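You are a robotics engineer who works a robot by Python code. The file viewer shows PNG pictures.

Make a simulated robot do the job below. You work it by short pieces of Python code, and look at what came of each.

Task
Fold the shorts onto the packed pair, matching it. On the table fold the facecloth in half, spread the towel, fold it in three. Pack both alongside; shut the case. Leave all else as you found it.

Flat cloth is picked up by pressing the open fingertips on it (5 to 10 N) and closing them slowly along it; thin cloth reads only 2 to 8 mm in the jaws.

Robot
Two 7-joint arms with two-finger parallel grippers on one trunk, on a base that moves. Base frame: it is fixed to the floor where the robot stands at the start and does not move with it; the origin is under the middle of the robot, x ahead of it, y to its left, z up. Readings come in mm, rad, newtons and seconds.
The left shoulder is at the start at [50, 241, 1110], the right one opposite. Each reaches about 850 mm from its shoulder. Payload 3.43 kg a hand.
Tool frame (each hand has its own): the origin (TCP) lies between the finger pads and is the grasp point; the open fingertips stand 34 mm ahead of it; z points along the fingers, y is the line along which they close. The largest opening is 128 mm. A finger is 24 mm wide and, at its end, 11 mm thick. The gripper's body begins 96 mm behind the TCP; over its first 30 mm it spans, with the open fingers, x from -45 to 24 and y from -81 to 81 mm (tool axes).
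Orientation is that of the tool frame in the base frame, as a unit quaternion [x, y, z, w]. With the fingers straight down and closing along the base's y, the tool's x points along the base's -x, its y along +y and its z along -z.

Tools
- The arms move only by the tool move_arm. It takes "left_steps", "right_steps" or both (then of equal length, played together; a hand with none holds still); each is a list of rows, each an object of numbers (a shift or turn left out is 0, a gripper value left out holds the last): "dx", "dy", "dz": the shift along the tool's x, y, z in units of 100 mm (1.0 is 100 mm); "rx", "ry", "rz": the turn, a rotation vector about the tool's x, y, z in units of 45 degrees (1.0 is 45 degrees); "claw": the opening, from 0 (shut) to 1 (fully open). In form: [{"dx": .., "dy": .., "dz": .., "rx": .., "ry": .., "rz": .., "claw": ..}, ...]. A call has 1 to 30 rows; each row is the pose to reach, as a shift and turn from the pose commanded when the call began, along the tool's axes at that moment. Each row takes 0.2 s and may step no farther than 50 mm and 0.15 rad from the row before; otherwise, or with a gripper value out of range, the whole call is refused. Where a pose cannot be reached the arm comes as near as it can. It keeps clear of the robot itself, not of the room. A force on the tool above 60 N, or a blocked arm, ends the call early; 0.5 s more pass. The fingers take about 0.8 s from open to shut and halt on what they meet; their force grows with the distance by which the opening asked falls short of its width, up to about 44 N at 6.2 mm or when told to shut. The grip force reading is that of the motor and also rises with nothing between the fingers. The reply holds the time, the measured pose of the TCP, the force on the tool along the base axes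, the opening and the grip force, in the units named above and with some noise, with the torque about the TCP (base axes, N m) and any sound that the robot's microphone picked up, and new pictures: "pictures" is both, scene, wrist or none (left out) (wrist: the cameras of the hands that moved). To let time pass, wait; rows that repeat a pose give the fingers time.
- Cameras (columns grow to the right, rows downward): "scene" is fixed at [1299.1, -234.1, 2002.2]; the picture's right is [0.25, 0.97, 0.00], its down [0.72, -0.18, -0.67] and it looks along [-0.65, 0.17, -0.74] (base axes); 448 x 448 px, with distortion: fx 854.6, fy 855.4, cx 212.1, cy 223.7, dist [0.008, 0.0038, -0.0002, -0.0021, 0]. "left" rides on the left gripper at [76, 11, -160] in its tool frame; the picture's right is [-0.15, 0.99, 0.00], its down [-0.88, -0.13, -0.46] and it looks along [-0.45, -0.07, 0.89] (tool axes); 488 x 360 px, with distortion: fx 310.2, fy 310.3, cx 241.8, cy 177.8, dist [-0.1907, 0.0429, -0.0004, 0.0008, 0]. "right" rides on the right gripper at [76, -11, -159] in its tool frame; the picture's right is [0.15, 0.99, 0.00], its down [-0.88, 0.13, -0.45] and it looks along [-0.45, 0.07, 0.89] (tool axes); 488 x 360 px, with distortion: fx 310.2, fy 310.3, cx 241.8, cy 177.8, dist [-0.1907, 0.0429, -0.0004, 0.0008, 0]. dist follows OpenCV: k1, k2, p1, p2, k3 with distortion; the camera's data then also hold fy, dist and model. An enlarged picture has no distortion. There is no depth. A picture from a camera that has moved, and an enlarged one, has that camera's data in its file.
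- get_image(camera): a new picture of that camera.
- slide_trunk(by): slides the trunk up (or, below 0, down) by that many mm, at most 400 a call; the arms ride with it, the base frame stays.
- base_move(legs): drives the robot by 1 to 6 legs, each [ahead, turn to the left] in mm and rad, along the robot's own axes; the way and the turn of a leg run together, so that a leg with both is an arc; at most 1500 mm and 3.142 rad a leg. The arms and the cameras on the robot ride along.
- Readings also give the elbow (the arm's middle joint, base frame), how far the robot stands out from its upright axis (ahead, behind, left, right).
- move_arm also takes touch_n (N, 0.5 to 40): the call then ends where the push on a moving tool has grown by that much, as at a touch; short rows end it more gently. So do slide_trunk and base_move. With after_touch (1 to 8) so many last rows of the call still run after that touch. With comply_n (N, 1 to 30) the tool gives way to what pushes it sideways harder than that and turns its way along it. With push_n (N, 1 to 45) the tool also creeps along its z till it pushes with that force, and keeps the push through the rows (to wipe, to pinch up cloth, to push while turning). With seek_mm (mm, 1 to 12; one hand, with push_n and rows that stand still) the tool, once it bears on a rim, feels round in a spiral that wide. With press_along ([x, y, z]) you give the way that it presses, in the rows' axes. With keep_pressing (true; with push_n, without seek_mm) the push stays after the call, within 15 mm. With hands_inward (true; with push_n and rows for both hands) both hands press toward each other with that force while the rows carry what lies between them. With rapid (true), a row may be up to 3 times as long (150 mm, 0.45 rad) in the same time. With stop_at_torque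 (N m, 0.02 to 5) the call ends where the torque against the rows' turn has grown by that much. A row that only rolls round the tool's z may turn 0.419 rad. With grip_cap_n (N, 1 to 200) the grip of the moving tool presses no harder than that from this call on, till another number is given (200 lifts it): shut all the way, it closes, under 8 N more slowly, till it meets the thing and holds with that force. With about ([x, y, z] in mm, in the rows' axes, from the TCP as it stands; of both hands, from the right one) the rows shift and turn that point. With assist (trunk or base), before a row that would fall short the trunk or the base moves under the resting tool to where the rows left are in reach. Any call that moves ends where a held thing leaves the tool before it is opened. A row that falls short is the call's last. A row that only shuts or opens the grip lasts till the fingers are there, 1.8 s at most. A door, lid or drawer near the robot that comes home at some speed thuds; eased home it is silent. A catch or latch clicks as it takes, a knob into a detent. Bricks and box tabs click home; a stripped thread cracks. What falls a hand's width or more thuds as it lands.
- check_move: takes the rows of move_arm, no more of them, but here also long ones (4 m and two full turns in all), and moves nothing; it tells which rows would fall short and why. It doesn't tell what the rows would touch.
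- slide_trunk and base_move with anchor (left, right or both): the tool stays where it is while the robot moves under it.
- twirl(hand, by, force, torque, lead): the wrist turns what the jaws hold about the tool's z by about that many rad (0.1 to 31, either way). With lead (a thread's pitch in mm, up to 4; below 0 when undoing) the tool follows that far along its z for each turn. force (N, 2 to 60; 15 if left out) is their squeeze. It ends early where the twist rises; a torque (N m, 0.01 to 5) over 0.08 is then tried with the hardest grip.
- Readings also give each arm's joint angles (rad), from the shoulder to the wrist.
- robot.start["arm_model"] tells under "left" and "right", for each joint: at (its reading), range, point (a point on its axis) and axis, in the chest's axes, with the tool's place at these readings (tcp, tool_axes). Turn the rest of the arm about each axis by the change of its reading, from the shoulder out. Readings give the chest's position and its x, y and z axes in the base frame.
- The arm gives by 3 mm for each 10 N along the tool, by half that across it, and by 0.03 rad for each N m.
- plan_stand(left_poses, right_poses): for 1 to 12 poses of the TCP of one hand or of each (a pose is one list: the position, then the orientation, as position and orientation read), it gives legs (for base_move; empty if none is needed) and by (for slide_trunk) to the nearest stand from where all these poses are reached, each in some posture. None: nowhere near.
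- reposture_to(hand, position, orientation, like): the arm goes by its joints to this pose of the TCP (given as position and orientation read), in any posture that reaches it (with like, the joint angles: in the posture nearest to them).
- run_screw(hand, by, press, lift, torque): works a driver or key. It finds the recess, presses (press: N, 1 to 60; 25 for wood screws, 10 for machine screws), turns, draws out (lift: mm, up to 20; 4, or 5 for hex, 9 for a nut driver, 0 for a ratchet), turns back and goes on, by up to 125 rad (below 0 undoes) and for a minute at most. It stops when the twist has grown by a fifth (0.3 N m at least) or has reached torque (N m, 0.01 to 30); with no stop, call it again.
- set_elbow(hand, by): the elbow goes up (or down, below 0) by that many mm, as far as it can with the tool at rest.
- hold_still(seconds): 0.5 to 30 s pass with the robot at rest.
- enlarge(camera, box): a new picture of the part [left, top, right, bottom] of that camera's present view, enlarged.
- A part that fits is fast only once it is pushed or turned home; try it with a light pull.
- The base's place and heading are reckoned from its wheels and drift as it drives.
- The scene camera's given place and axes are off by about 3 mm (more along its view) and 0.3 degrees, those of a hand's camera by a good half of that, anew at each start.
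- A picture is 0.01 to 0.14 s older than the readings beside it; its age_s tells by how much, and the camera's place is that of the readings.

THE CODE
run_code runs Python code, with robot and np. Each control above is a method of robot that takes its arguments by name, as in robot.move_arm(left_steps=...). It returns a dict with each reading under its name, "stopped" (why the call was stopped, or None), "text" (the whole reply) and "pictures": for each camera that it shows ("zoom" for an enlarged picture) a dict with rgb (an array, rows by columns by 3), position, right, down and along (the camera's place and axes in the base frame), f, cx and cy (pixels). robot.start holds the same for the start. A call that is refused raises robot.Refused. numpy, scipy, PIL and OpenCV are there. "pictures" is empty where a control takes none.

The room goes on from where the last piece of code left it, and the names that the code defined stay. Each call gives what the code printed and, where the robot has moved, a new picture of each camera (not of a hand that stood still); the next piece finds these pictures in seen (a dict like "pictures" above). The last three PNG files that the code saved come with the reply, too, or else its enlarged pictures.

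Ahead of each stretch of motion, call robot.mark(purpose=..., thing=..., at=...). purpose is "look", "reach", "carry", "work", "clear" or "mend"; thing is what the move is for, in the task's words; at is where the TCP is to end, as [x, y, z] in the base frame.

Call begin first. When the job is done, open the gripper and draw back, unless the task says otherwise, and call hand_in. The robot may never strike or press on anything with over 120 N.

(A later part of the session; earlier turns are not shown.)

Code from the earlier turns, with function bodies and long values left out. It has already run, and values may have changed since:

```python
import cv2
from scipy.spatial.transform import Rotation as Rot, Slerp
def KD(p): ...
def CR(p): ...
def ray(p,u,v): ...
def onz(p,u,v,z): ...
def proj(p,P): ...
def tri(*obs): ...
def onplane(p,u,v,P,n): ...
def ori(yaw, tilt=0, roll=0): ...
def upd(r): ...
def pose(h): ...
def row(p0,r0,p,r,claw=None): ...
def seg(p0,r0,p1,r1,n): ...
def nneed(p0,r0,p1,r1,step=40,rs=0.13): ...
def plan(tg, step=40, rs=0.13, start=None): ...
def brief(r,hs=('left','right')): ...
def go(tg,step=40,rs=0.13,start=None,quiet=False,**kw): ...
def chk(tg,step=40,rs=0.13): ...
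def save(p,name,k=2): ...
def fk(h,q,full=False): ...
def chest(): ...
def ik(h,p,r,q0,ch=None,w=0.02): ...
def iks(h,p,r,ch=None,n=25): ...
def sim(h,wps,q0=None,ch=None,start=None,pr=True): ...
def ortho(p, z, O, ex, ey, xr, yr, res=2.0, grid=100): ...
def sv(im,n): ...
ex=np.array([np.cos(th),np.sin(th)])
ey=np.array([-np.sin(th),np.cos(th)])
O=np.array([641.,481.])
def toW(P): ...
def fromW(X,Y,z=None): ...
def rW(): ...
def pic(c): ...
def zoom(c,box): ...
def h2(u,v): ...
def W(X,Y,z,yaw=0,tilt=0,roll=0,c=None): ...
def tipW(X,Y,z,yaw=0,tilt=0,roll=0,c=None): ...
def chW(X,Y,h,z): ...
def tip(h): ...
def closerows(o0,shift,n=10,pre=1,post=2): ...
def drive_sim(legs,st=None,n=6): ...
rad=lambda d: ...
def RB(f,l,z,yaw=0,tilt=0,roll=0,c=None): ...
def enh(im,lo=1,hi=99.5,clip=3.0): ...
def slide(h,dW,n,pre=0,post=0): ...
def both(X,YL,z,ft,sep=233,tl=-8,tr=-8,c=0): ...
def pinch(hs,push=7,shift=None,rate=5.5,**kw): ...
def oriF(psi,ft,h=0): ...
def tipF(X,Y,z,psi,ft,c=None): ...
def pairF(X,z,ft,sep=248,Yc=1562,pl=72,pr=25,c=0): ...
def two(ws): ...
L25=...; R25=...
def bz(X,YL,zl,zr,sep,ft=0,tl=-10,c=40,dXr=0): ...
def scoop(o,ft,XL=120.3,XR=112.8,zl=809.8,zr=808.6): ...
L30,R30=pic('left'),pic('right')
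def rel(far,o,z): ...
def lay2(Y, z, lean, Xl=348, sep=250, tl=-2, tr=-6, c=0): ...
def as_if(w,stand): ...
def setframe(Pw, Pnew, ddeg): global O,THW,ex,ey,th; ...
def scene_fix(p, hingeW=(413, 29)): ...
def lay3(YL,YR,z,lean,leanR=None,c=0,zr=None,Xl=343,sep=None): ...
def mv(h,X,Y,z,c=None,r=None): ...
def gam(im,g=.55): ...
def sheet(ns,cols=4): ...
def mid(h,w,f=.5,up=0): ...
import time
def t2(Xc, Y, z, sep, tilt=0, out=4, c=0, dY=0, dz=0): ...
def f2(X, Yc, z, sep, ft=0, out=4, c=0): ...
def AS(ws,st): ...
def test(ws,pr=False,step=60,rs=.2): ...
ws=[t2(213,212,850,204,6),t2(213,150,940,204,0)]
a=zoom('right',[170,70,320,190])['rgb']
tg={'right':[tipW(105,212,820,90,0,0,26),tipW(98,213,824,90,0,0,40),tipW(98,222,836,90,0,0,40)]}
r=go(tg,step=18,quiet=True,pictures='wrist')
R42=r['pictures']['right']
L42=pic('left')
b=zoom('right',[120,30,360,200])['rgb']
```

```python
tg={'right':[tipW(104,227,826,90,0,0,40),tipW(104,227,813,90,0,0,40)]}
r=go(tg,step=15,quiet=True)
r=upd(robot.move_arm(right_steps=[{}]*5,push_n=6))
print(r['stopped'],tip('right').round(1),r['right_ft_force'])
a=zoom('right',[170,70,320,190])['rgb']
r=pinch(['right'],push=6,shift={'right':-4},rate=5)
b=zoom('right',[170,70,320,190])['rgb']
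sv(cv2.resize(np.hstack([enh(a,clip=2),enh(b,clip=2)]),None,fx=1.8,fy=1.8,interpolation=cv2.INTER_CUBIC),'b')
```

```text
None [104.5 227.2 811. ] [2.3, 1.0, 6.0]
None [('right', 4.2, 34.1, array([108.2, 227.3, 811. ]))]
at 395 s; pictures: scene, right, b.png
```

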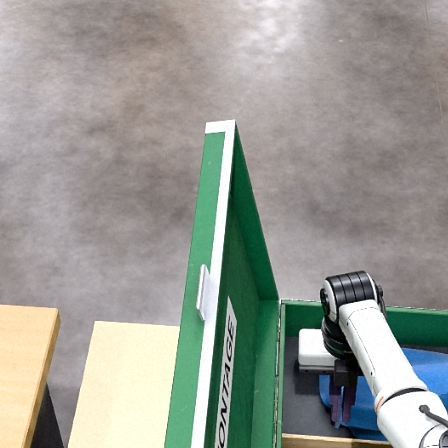

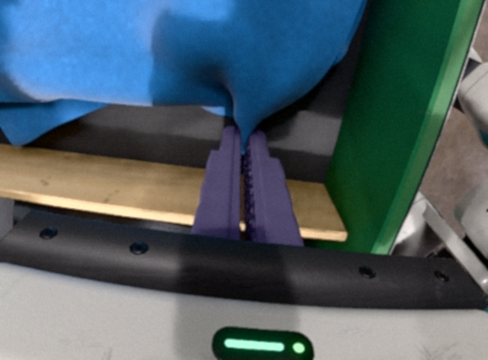

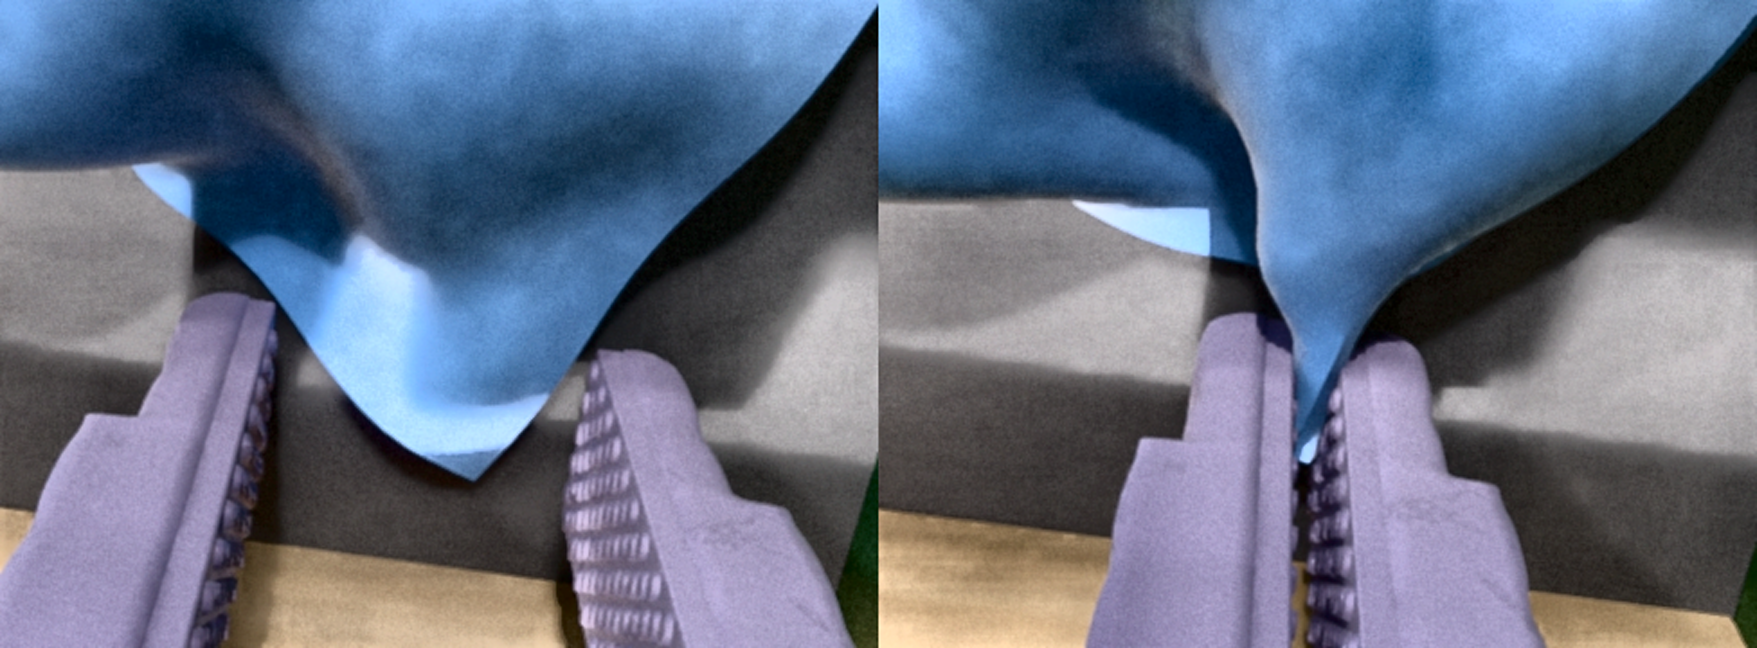

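```python
robot.mark(purpose='mend',thing='towel: lift it out by its top flap',at=list(map(float,t2(213,80,1250,220,-15)[0][0])))
ws=[t2(212,210,860,208,3,dY=-10,dz=5),t2(212,160,950,220,0),t2(214,125,1060,220,-8)]
r=go(two(ws),step=22,pictures='both');print(tip('left'),tip('right'))
a=zoom('left',[60,0,440,230])['rgb'];b=zoom('right',[50,0,430,230])['rgb']
sv(cv2.resize(np.hstack([a,b]),None,fx=1.6,fy=1.6,interpolation=cv2.INTER_CUBIC),'b')
save(zoom('scene',[260,230,448,448]),'a',2)
```

```text
t 398.5 stopped: None
  left [671.0, 102.3, 1094.1] F [1.6, 2.4, -1.7] open 4.1 grip 35.2 q [1.759, 0.569, -1.543, 1.196, -1.356, 1.635, -0.298] elb [992.0, 110.1, 1272.0]
  right [730.8, 317.5, 1090.5] F [0.6, -3.9, -3.8] open 4.2 grip 34.4 q [1.913, -0.005, -1.59, 1.587, -1.365, 1.616, 2.534] elb [588.0, 568.0, 1324.0]
  left joints allow a turn about the tool's z of [2.618, -3.316]
  right joints allow a turn about the tool's z of [0.524, -5.411]
  trunk travel left (down, up) [-393.0, 8.0]
  robot x, y, heading [989.6, 614.6, -2.458]
  stands out [640.0, 280.0, 450.0, 290.0]
  chest position [991.6, 613.2, 1220.8]
[ 323.2   124.49 1060.53] [ 104.73  124.1  1056.89]
at 399 s; pictures: scene, right, left, b.png, a.png
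```

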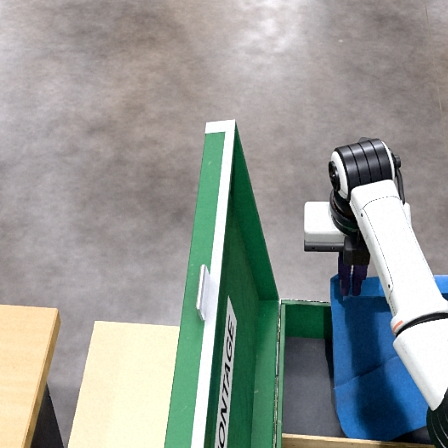

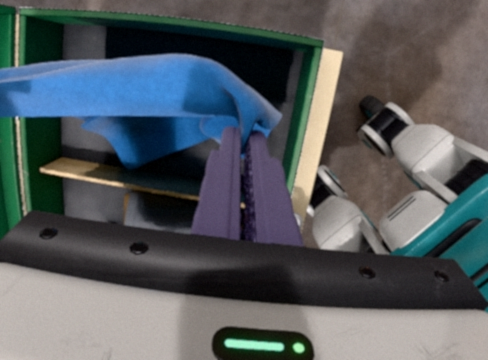

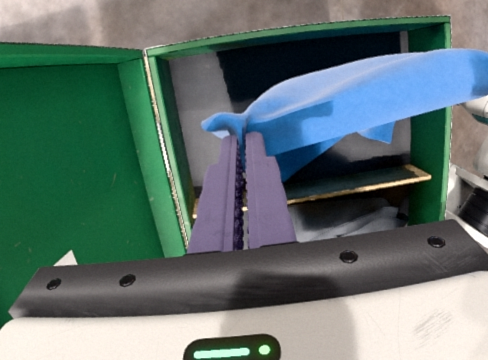

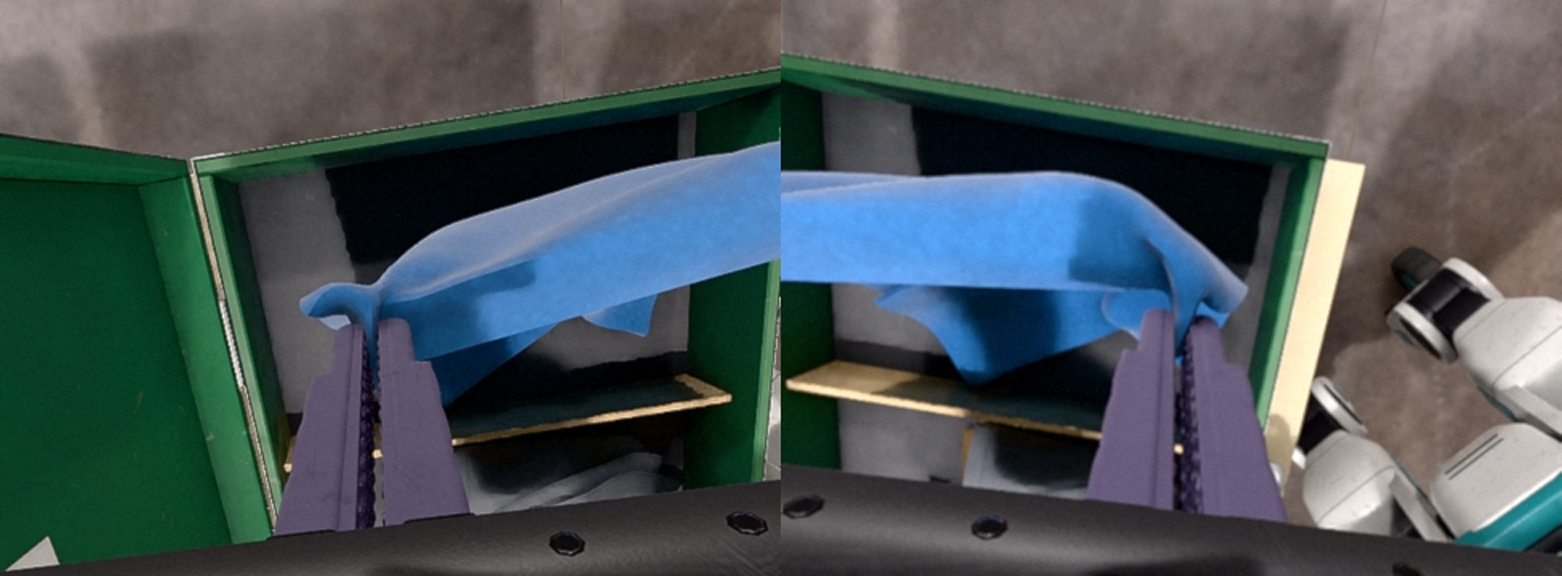

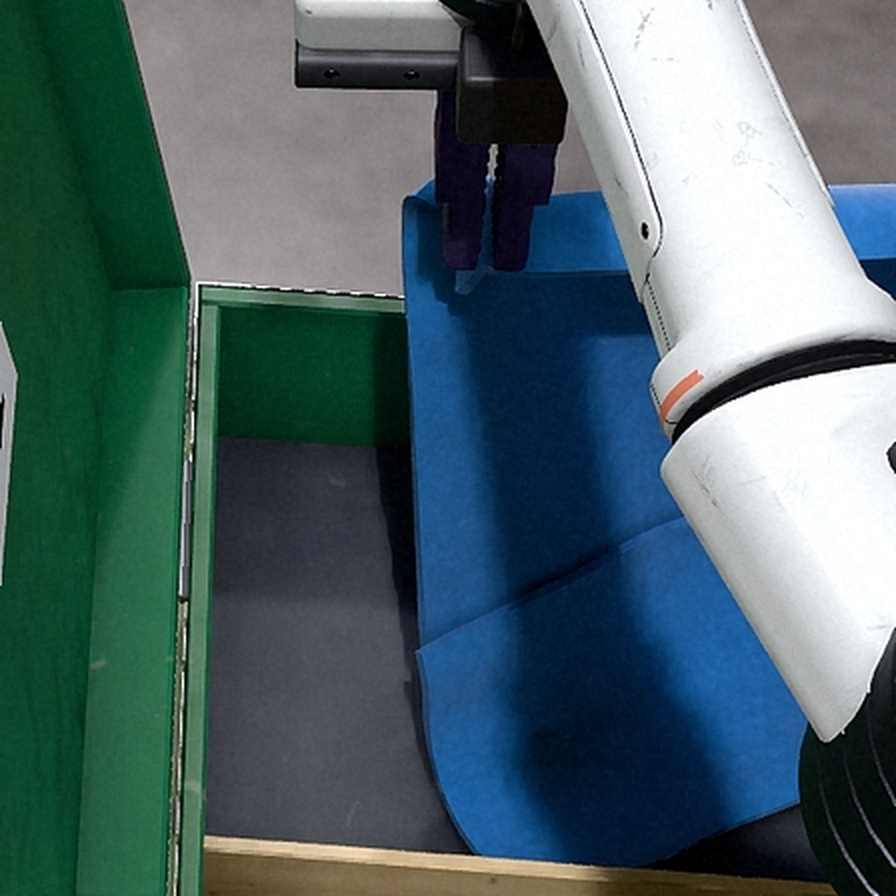

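```python
S2_=216
up=[t2(212,110,1220,S2_,-18),t2(205,100,1385,S2_,-35)]
test(up,True)
ST=(-245,835,0)
cp=[f2(-245+400,835,1330,S2_,35)]
lay=[f2(60,835,1270,S2_,25),f2(260,835,1050,S2_,15),f2(470,835,870,S2_,22),f2(400,835,930,S2_,10),f2(300,835,945,S2_,-8),f2(195,835,825,S2_,-5)]
test(up+AS(cp+lay,ST),True)
```

```text
6 right hand would fall short: row 5, 6 (row 5: the arm would meet the robot's body; short by 32.0 mm and 0.07 rad; no clear posture reaches the last pose from here; it does with the tool turned by [-0.209, 0.07, 0.157] rad about the base axes; with assist the robot looks for a place from which the rows are in reach)
   left [ 663.  108. 1252.] [ 1.98  0.5  -1.42  0.99 -1.25  1.78 -0.34] err 0.0 0.0
   left [ 664.  115. 1413.] [ 2.2   0.38 -1.31  0.59 -1.19  1.84 -0.44] err 0.0 0.0
   right [ 723.  320. 1252.] [ 2.21 -0.13 -1.46  1.24 -1.24  1.96  2.36] err 0.0 0.0
   right [ 724.  327. 1413.] [ 2.77 -0.4  -1.99  0.69 -0.86  2.01  1.79] err 3.5 0.087
30 right hand would fall short: row 5, 6, 7 (row 5: the arm would meet the robot's body; short by 32.0 mm and 0.07 rad; another posture of the arm reaches the last pose; with assist the robot looks for a place from which the rows are in reach)
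   left [ 663.  108. 1252.] [ 1.98  0.5  -1.42  0.99 -1.25  1.78 -0.34] err 0.0 0.0
   left [ 664.  115. 1413.] [ 2.2   0.38 -1.31  0.59 -1.19  1.84 -0.44] err 0.0 0.0
   left [ 764.  289. 1358.] [ 2.48  0.59 -1.42  1.84 -1.22  1.75  1.35] err 0.0 0.0
   left [ 834.  346. 1301.] [ 2.51  0.64 -1.36  2.07 -0.96  1.73  1.57] err 0.0 0.0
   left [ 675.  216. 1083.] [ 1.95  0.58 -1.75  1.79 -1.48  1.37  1.21] err 0.0 0.0
   left [515.  86. 901.] [ 1.48  0.14 -1.82  0.72 -1.61  0.98  0.66] err 0.0 0.001
   left [564. 125. 963.] [ 1.62  0.25 -1.78  0.95 -1.48  1.26  0.7 ] err 0.0 0.0
   left [633. 182. 979.] [ 1.64  0.3  -1.74  1.07 -1.29  1.53  0.74] err 0.0 0.0
   left [716. 249. 859.] [ 1.5   0.5  -1.88  1.63 -1.54  1.21  1.1 ] err 0.0 0.0
   right [ 723.  320. 1252.] [ 2.21 -0.13 -1.46  1.24 -1.24  1.96  2.36] err 0.0 0.0
   right [ 724.  327. 1413.] [ 2.77 -0.4  -1.99  0.69 -0.86  2.01  1.79] err 3.5 0.087
   right [ 625.  460. 1358.] [ 2.79  0.59 -1.8   1.84 -1.04  1.51  1.23] err 0.0 0.0
   right [ 695.  516. 1301.] [ 2.84  0.66 -1.74  2.07 -0.82  1.52  1.38] err 0.0 0.0
   right [ 535.  387. 1083.] [ 2.22  0.5  -2.1   1.79 -1.27  1.12  1.15] err 0.0 0.0
   right [376. 257. 901.] [ 1.58  0.11 -2.11  0.72 -1.33  0.87  0.64] err 0.0 0.001
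   right [424. 297. 963.] [ 1.74  0.21 -2.07  0.95 -1.21  1.13  0.66] err 0.0 0.0
   right [494. 353. 979.] [ 1.78  0.27 -2.03  1.07 -1.04  1.39  0.67] err 0.0 0.0
   right [576. 420. 859.] [ 1.72  0.41 -2.19  1.63 -1.32  0.98  1.06] err 0.0 0.0
at 399 s; pictures: scene
```

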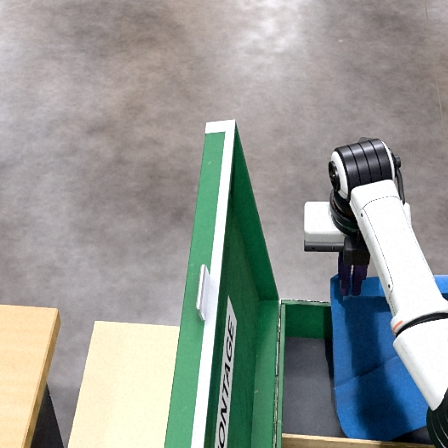

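```python
def blend(a,b,f):
    out=[]
    pa=[w[0]+w[1].apply([0,0,34]) for w in a];pb=[w[0]+w[1].apply([0,0,34]) for w in b]
    c=(pa[0]+pa[1])/2*(1-f)+(pb[0]+pb[1])/2*f;d=(pa[0]-pa[1])*(1-f)+(pb[0]-pb[1])*f
    d=d/np.linalg.norm(d)*(np.linalg.norm(pa[0]-pa[1])*(1-f)+np.linalg.norm(pb[0]-pb[1])*f)
    for i,s in enumerate((.5,-.5)):
        rr=a[i][1]*Rot.from_rotvec((a[i][1].inv()*b[i][1]).as_rotvec()*f)
        out.append((c+s*d-rr.apply([0,0,34]),rr,b[i][2]))
    return tuple(out)
A=t2(212,105,1200,S2_,-16);B=AS([f2(-245+430,835,1385,S2_,42)],ST)[0]
print([toW(w[0]).round() for w in B])
up=[A,blend(t2(212,105,1300,S2_,-26),B,.3),blend(t2(212,105,1385,S2_,-35),B,.65),B]
test(up,True,step=40,rs=.13)
lay=[f2(60,835,1270,S2_,25),f2(260,835,1050,S2_,15),f2(470,835,870,S2_,22),f2(400,835,930,S2_,10),f2(300,835,945,S2_,-8),f2(195,835,825,S2_,-5)]
test(up+AS(lay,ST))
```

```text
[array([ 142.,  153., 1410.]), array([  16.,  -27., 1410.])]
14 every row is in reach
   left [ 658.  110. 1233.] [ 1.95  0.49 -1.44  0.99 -1.27  1.77 -0.34] err 0.0 0.0
   left [ 689.  147. 1355.] [ 2.15  0.63 -1.35  1.27 -1.26  1.69  0.14] err 0.0 0.0
   left [ 723.  204. 1411.] [ 2.34  0.67 -1.33  1.54 -1.33  1.68  0.7 ] err 0.0 0.0
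   left [ 743.  272. 1410.] [ 2.5   0.54 -1.39  1.7  -1.35  1.78  1.26] err 0.0 0.0
   right [ 717.  322. 1233.] [ 2.17 -0.09 -1.47  1.31 -1.25  1.91  2.38] err 0.0 0.0
   right [ 689.  367. 1355.] [ 2.46  0.01 -1.48  1.31 -1.25  2.01  1.98] err 0.0 0.0
   right [ 646.  410. 1411.] [ 2.52  0.25 -1.39  1.5  -1.37  1.97  1.6 ] err 0.0 0.0
   right [ 605.  442. 1410.] [ 2.43  0.53 -1.29  1.7  -1.4   1.84  1.26] err 0.0 0.0
30 every row is in reach
at 399 s; pictures: scene
```

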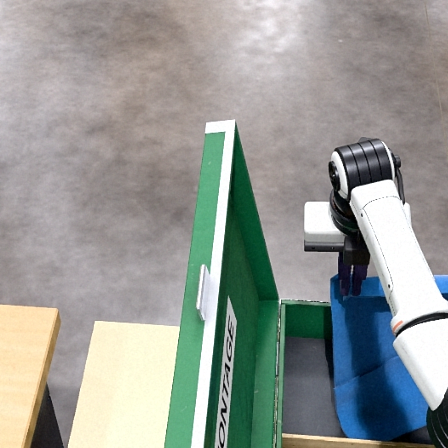

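```python
r=go(two(up),step=28,rs=.09,pictures='both');print(tip('left'),tip('right'))
save(zoom('scene',[250,130,448,448]),'a',2)
```

```text
t 403.8 stopped: None
  left [743.0, 272.1, 1409.0] F [-0.8, 1.6, 0.2] open 3.9 grip 34.7 q [2.491, 0.541, -1.382, 1.707, -1.347, 1.778, 1.257] elb [1067.0, 180.0, 1443.0]
  right [605.8, 442.8, 1409.7] F [1.7, -0.6, -5.1] open 4.1 grip 32.8 q [2.58, 0.555, -1.492, 1.71, -1.288, 1.712, 1.241] elb [596.0, 791.0, 1454.0]
  left joints allow a turn about the tool's z of [4.189, -1.745]
  right joints allow a turn about the tool's z of [1.92, -4.189]
  trunk travel left (down, up) [-393.0, 8.0]
  robot x, y, heading [989.6, 614.6, -2.458]
  stands out [440.0, 280.0, 450.0, 450.0]
  chest position [991.6, 613.3, 1221.5]
[ 160.3   138.04 1383.82] [  35.06  -37.47 1384.52]
at 404 s; pictures: scene, right, left, a.png
```

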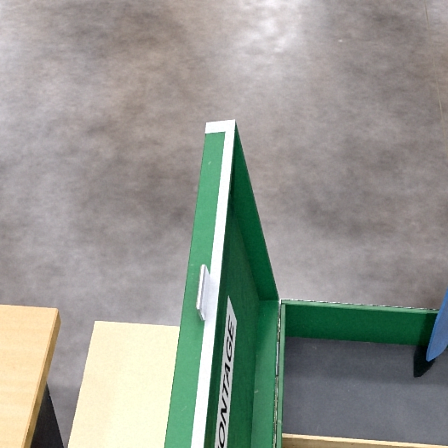

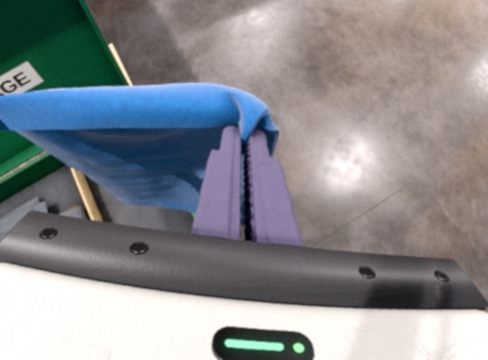

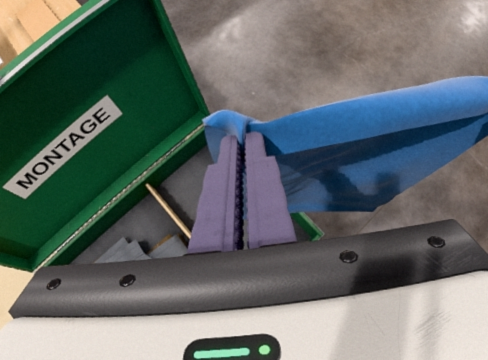

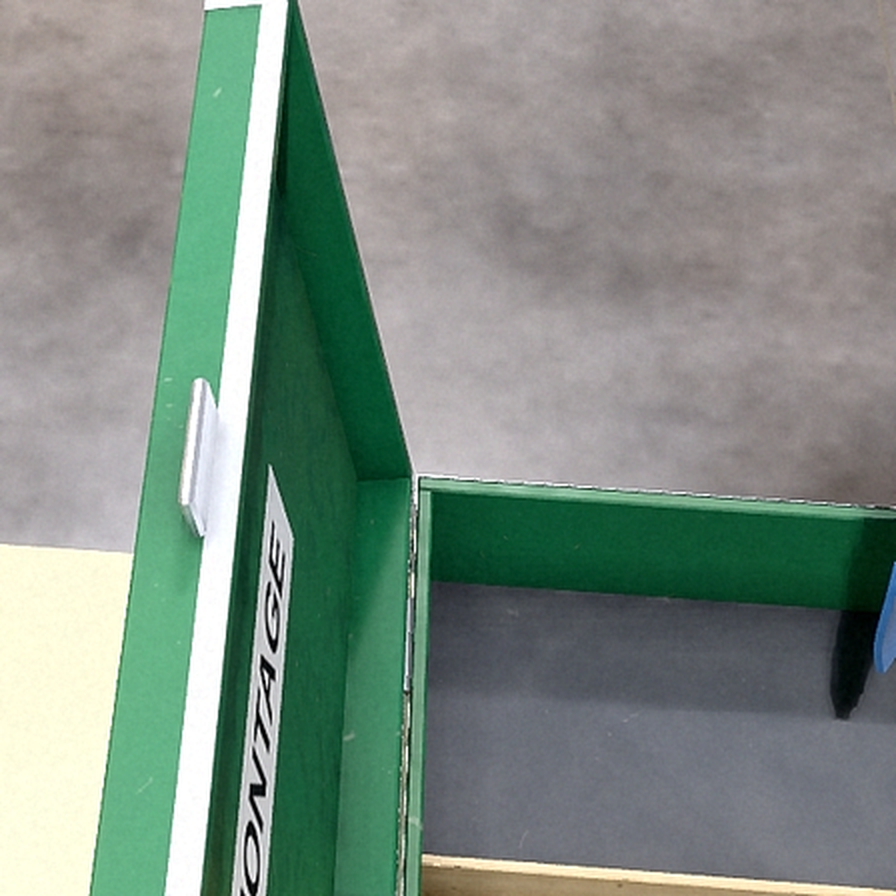

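```python
ZA=zoom('left',[270,130,430,240]);ZB=zoom('right',[80,130,300,240])
sv(cv2.resize(enh(ZA['rgb'],clip=2),None,fx=2,fy=2,interpolation=cv2.INTER_CUBIC),'a');sv(cv2.resize(enh(ZB['rgb'],clip=2),None,fx=2,fy=2,interpolation=cv2.INTER_CUBIC),'b')
ZS=zoom('scene',[388,250,448,390]);ZSf=scene_fix(ZS);sv(cv2.resize(ZS['rgb'],None,fx=2,fy=2,interpolation=cv2.INTER_CUBIC),'c')
```

```text
at 408 s; pictures: a.png, b.png, c.png
```

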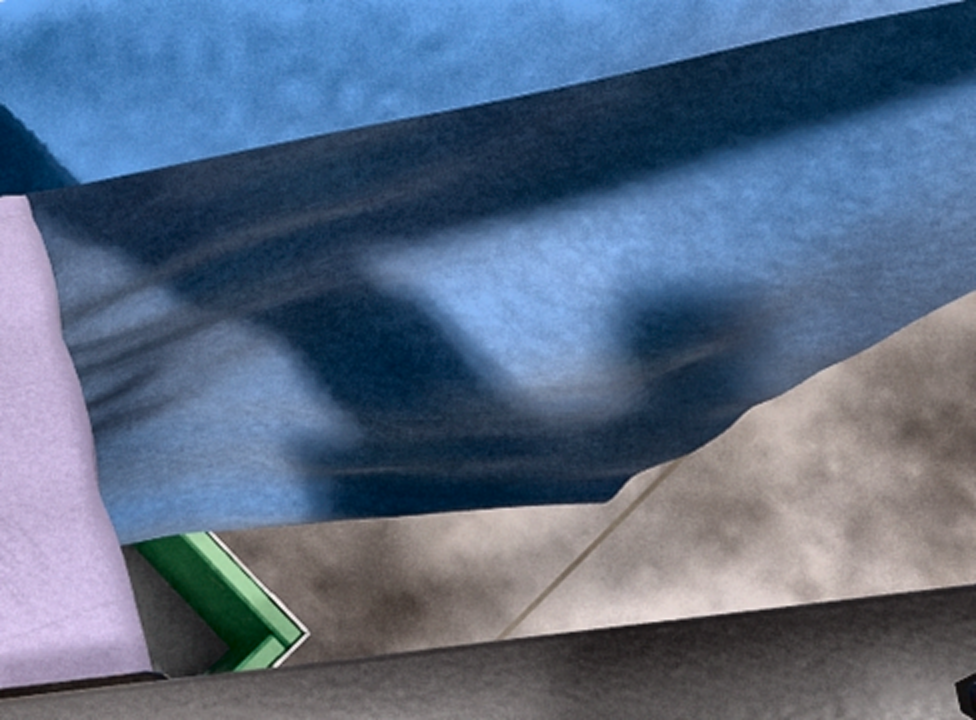

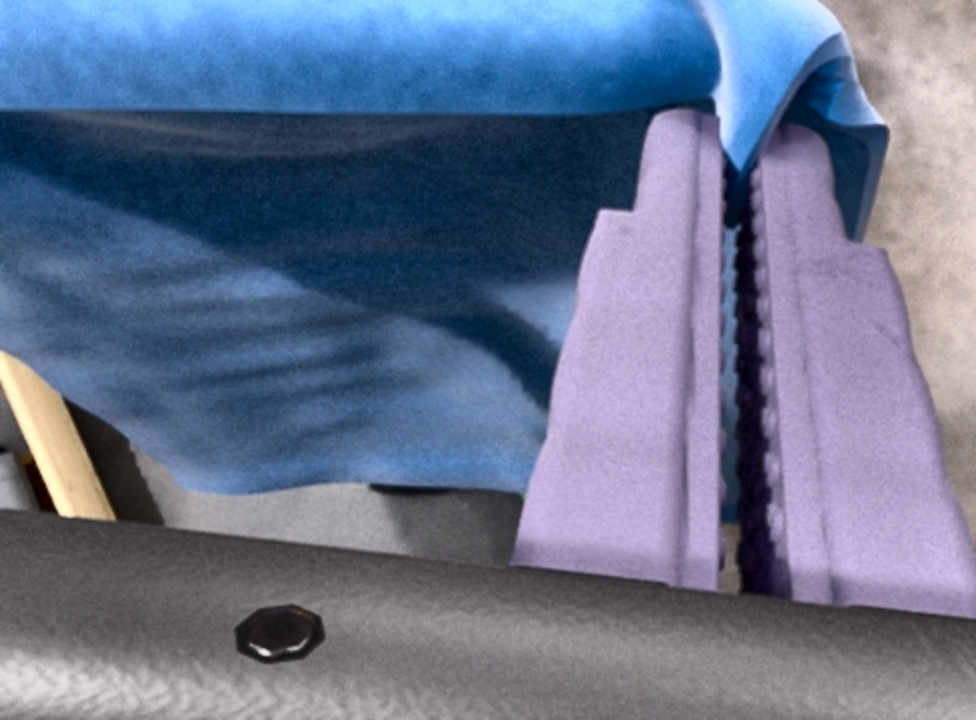

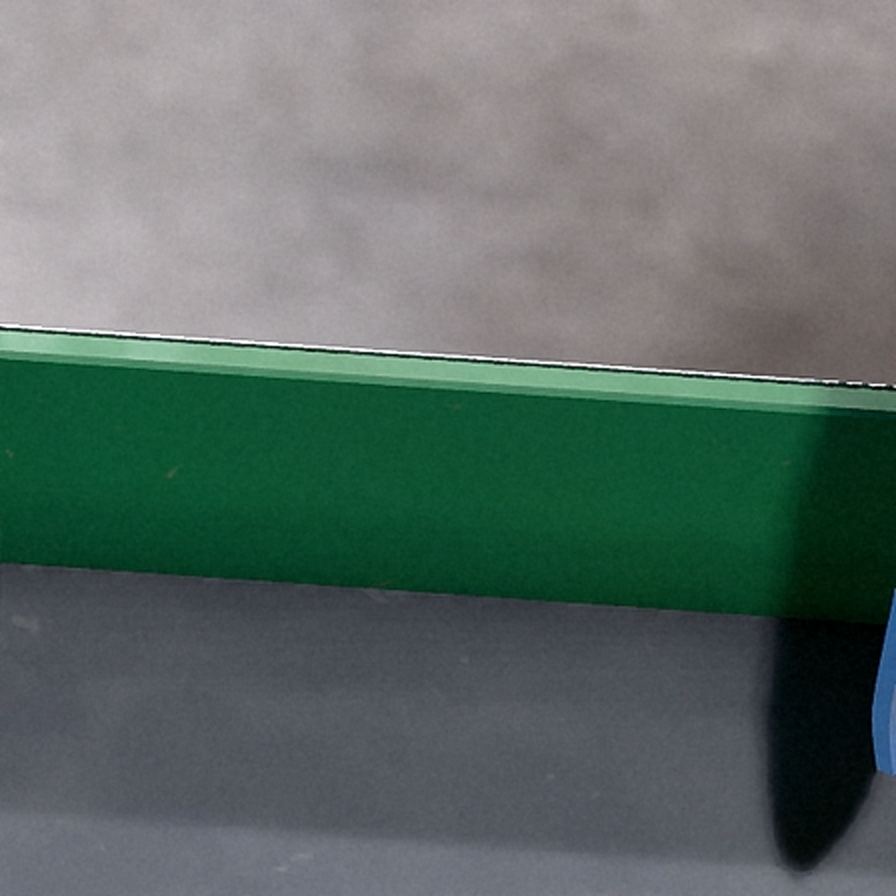

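```python
robot.mark(purpose='mend',thing='towel: spread it again on the table',at=list(map(float,f2(470,835,870,S2_,22)[0][0])))
legs=[[-230,rad(-54.9)],[-455,0]];print(np.round(drive_sim(legs)[-1]))
r=upd(robot.base_move(legs=legs));print(r['stopped'],rW())
X,Y,h=rW();a=-h
R_=min((-262-X),(Y-815))
legs=[[R_*rad(a),rad(a)]];print(legs,np.round(drive_sim(legs)[-1]))
```

```text
[-355.  949.  -90.]
None [-351.93  968.23  -90.32]
[[np.float64(141.75541152575335), 1.5763722878215791]] [-262.  878.    0.]
at 413 s; pictures: scene, right, left
```

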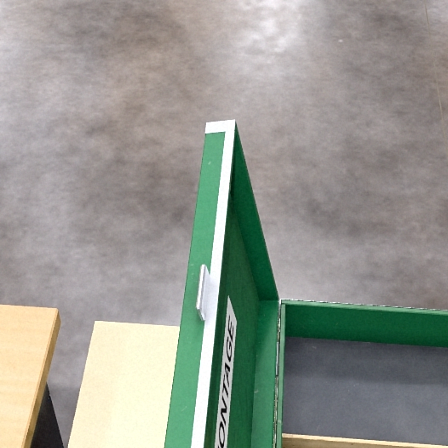

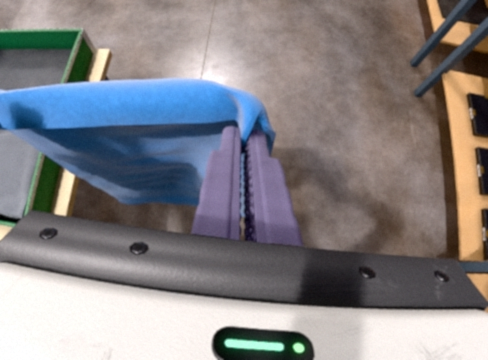

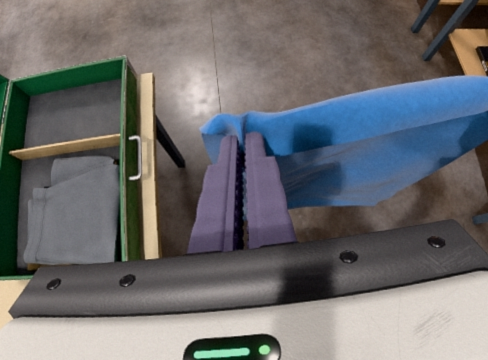

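```python
r=upd(robot.base_move(legs=[[160,rad(90.3)]]));print(r['stopped'],rW(),tip('left'),tip('right'))
pl,pr=pic('left'),pic('right')
sv(np.hstack([ortho(p,800,O,ex,ey,(-100,750),(500,1250),1.4,100) for p in(pl,pr)]),'a')
```

```text
None [-251.99  862.52   -0.35] [ 179.78  968.38 1383.24] [ 177.57  751.72 1384.5 ]
at 422 s; pictures: scene, right, left, a.png
```

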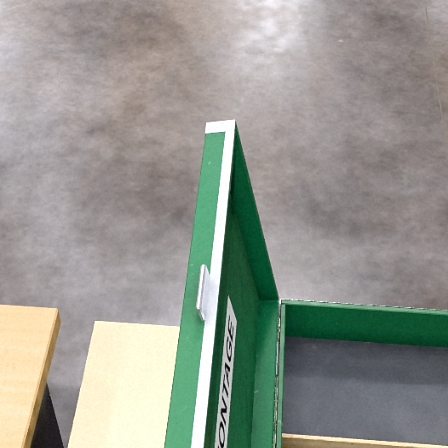

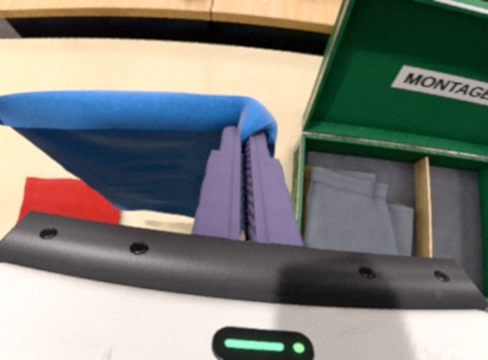

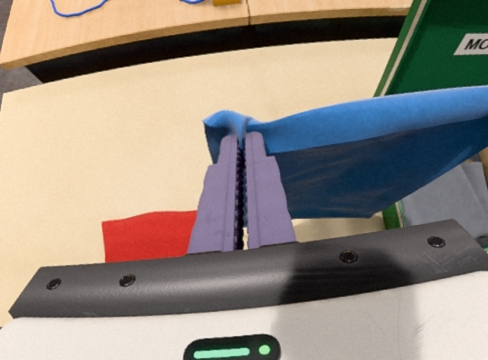

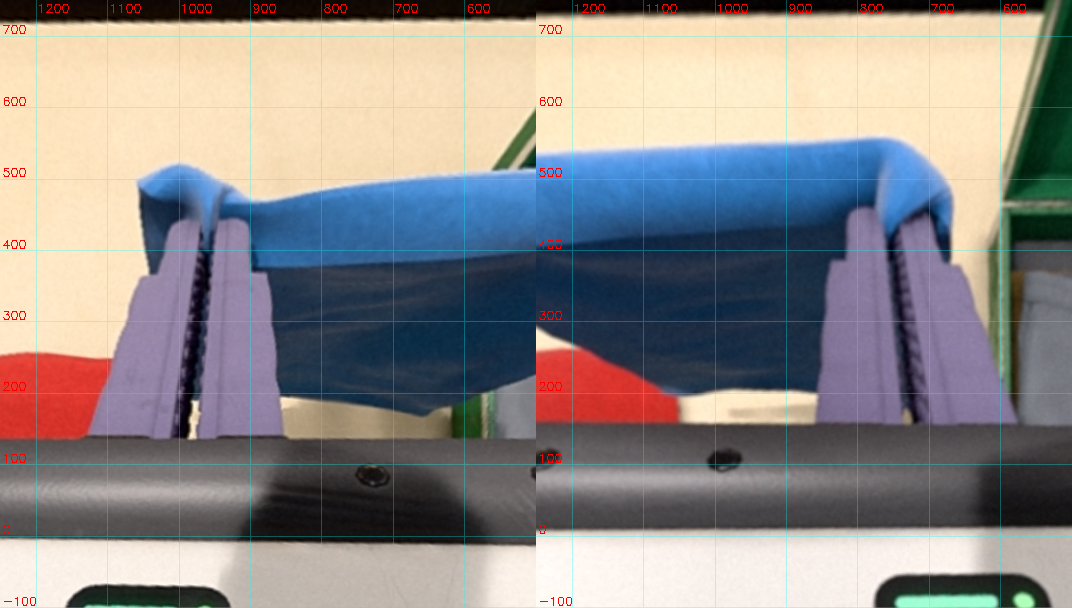

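```python
YC=846
p0=[f2(90,YC,1335,S2_,32),f2(8,YC,1280,S2_,22)]
p1=[f2(30,YC,1252,S2_,20),f2(75,YC,1218,S2_,16),f2(190,YC,1115,S2_,5),f2(320,YC,1000,S2_,-6)]
p2=[f2(400,YC,925,S2_,0),f2(440,YC,890,S2_,10)]
test(p0+p1+p2,step=45,rs=.14)
t=robot.check_move(**plan(two(p0+p1),45,.14))['text']
if 'every row' in t:
    r=go(two(p0),step=14,pictures='wrist',quiet=True);print(tip('left'),tip('right'))
    pl,pr=pic('left'),pic('right');sv(np.hstack([pl['rgb'],pr['rgb']]),'a')
```

```text
22 left hand would fall short: row 20 (row 20: joint 4 at its end (1 is at the shoulder); short by 8.0 mm and 0.0 rad; another posture of the arm reaches the last pose; with assist the robot looks for a place from which the rows are in reach)
[   9.88  954.03 1281.01] [   8.53  738.6  1280.06]
at 428 s; pictures: scene, right, left, a.png
```

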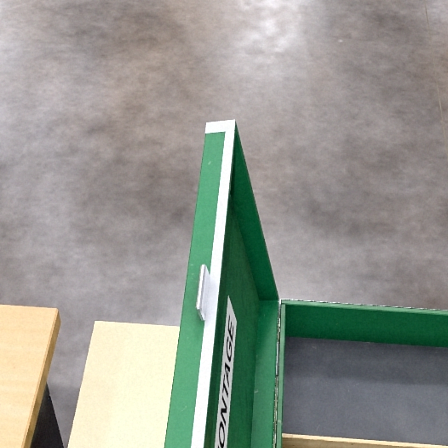

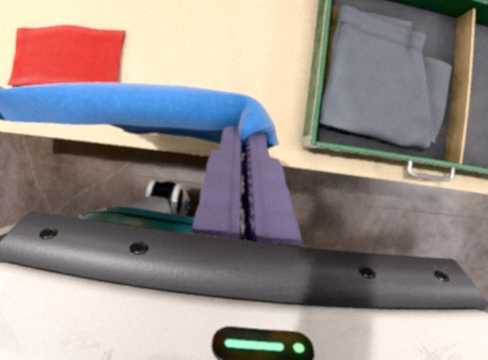

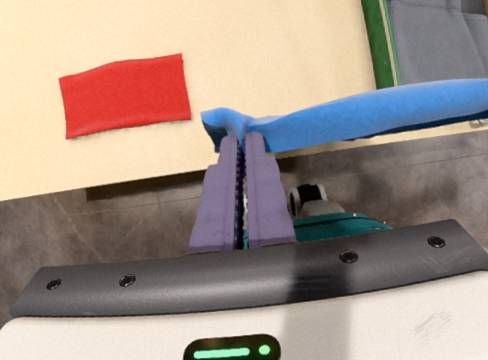

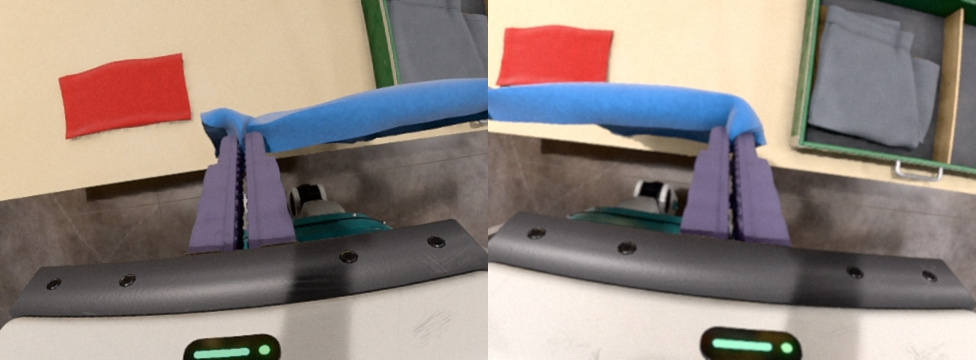

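```python
for i in range(4):
    ZB=zoom('right',[100,100,240,170]);globals()['zz%d'%i]=ZB
    time.sleep(.25)
sv(np.vstack([np.hstack([zz0['rgb'],zz1['rgb']]),np.hstack([zz2['rgb'],zz3['rgb']])]),'a')
print([toW(onz(pr,u,v,840)).round() for u,v in[(122,130),(205,141)]],[toW(onz(pr,u,v,800)).round() for u,v in[(60,139),(300,168)]])
```

```text
[array([  21., 1006.,  840.]), array([ 19., 822., 840.])] [array([ -16., 1180.,  800.]), array([-11., 610., 800.])]
at 429 s; pictures: a.png
```

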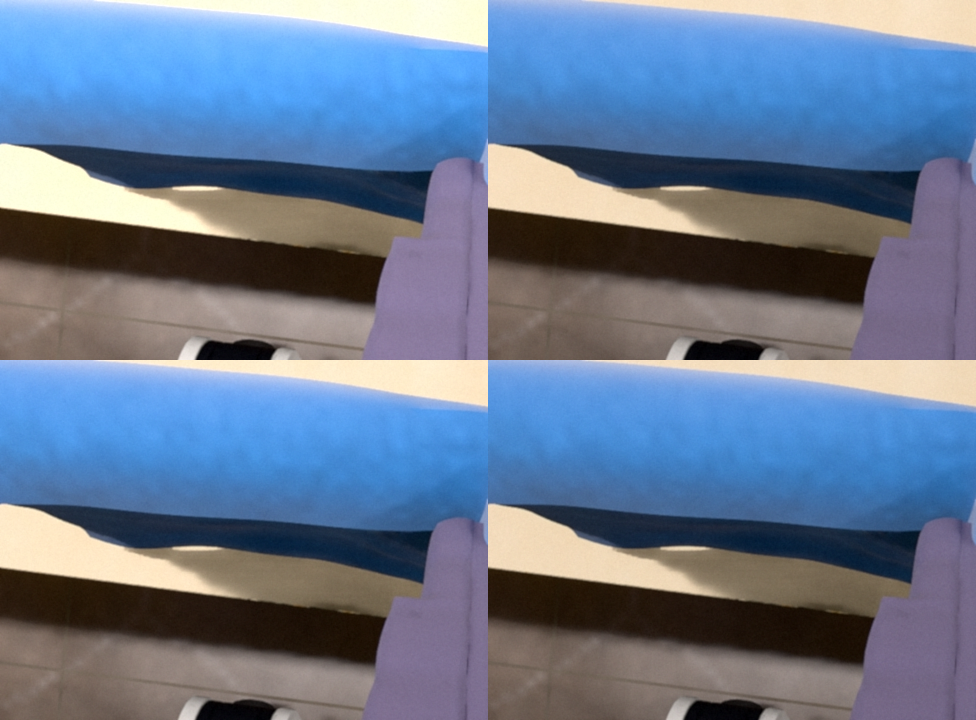

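```python
p1=[f2(40,YC,1268,S2_,19),f2(90,YC,1226,S2_,15),f2(200,YC,1120,S2_,4),f2(320,YC,1005,S2_,-5)]
t=robot.check_move(**plan(two(p1),20,.14))['text'];print(t)
if 'every row' in t:
    r=go(two(p1),step=20,pictures='wrist',quiet=True);print(tip('left'),tip('right'))
    L43,R43=r['pictures']['left'],r['pictures']['right']
    sv(np.hstack([ortho(p,804,O,ex,ey,(-60,500),(620,1100),.8,50) for p in(L43,R43)]),'a')
```

```text
every row is in reach
[ 319.37  955.02 1004.7 ] [ 319.37  738.62 1004.22]
at 434 s; pictures: scene, right, left, a.png
```

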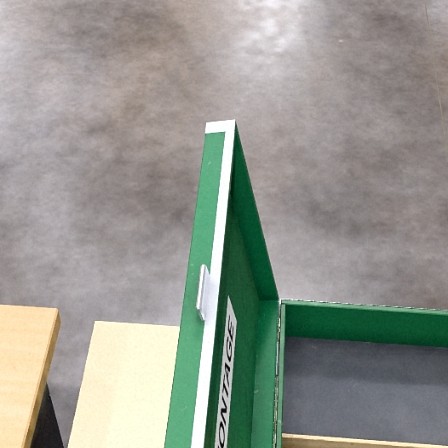

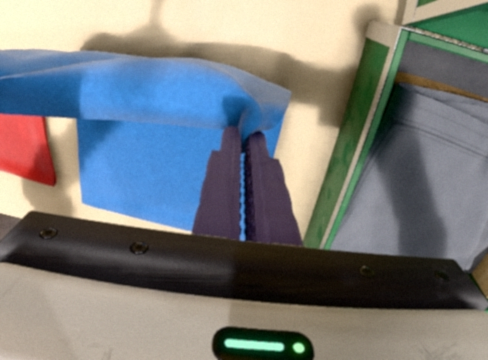

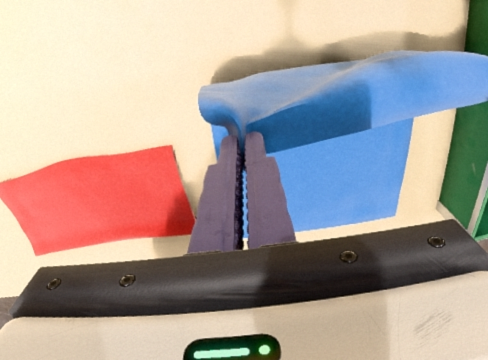

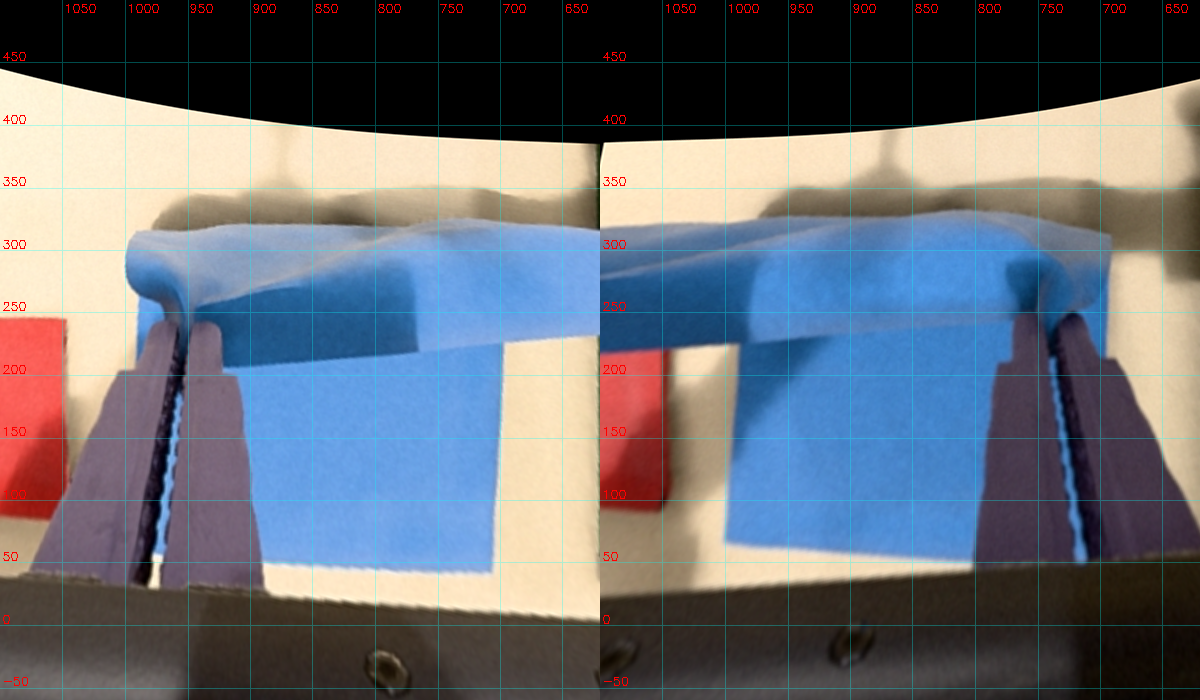

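```python
def loc(a,b):
    c=(np.array(a['position'])+np.array(b['position']))/2
    d=np.array(a['position'])-np.array(b['position']);eyy=d[:2]/np.linalg.norm(d[:2]);return c[:2],np.array([eyy[1],-eyy[0]]),eyy
c,exx,eyy=loc(L25,R25)
sv(np.hstack([ortho(p,803,c,exx,eyy,(-180,480),(-200,200),0.8,50) for p in(L25,R25)]),'a')
c,exx,eyy=loc(L30,R30)
sv(np.hstack([enh(ortho(p,805,c,exx,eyy,(-320,100),(-200,200),0.8,50)) for p in(L30,R30)]),'b')
```

```text
at 434 s; pictures: a.png, b.png
```

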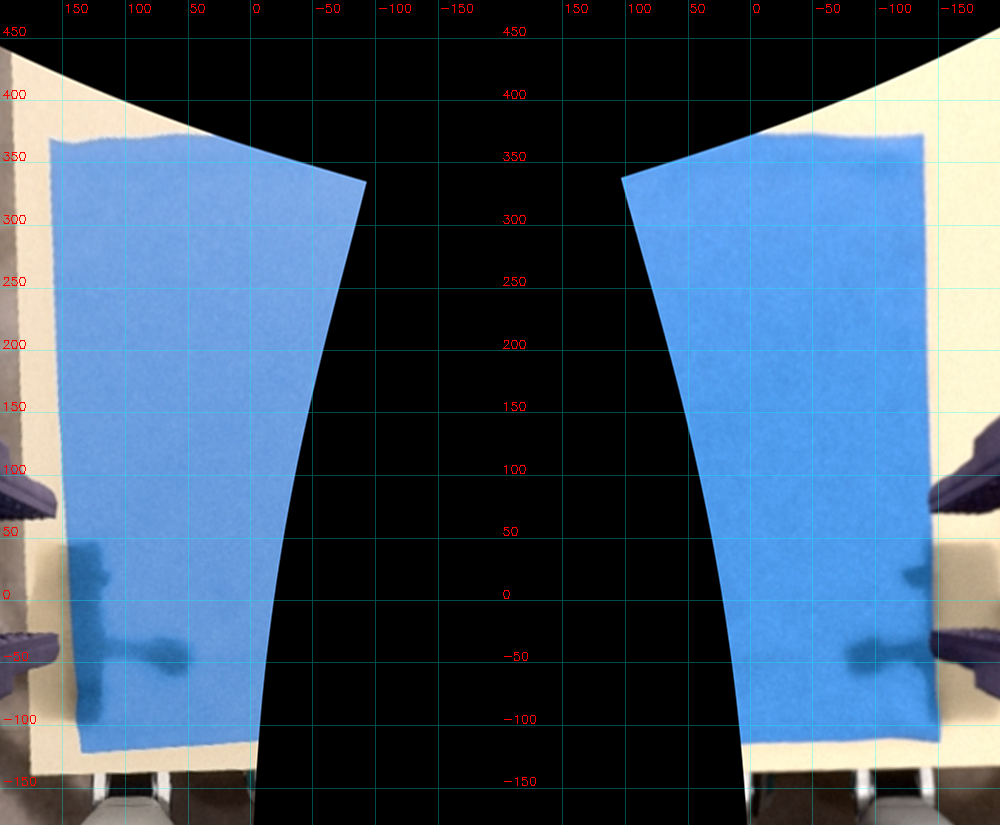

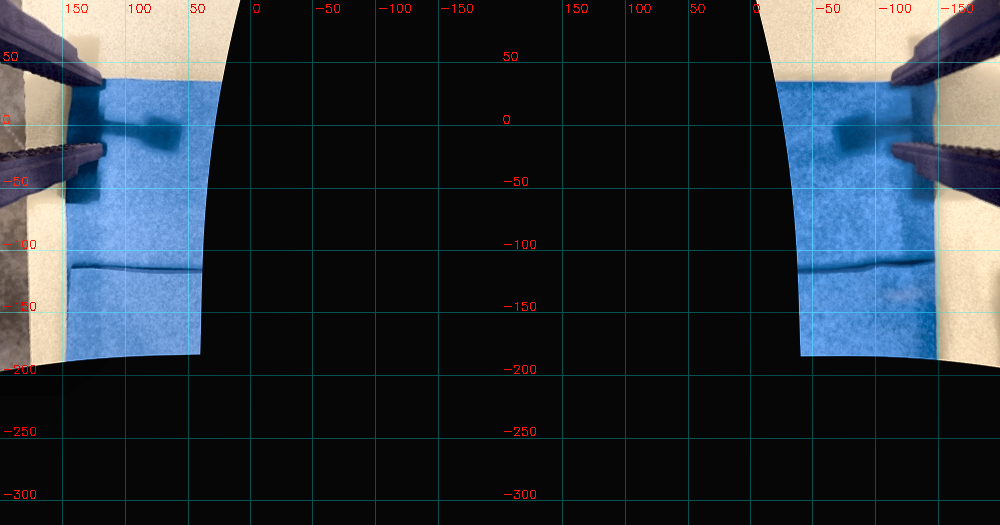

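```python
def f3(X,Yc,z,ft,dX=11,sep=None,c=0,out=4,rot=-3):
    sep=sep or S2_;sy=np.sqrt(sep**2-4*dX**2)
    return tipW(X+dX,Yc+sy/2,z,180+rot,-ft,out,c),tipW(X-dX,Yc-sy/2,z,180+rot,-ft,-out,c)
robot.mark(purpose='work',thing='towel: fold the far third over',at=list(map(float,f3(231,827,824,-4)[0][0])))
ws=[f3(360,832,972,3,7),f3(388,824,945,10,9),f3(375,822,942,7),f3(340,823,932,0),f3(300,824,910,-6),f3(260,826,868,-8),f3(238,827,836,-6),f3(233,827,828,-4)]
t=robot.check_move(**plan(two(ws),16,.1))['text'];print(t)
if 'every row' in t:
    r=go(two(ws),step=16,rs=.1,pictures='wrist',quiet=True);print(tip('left'),tip('right'))
    L44,R44=r['pictures']['left'],r['pictures']['right']
    sv(np.hstack([ortho(p,808,O,ex,ey,(-20,440),(620,1100),.8,50) for p in(L44,R44)]),'a')
```

```text
every row is in reach
[243.27 935.22 828.17] [221.88 719.04 828.76]
at 440 s; pictures: scene, right, left, a.png
```

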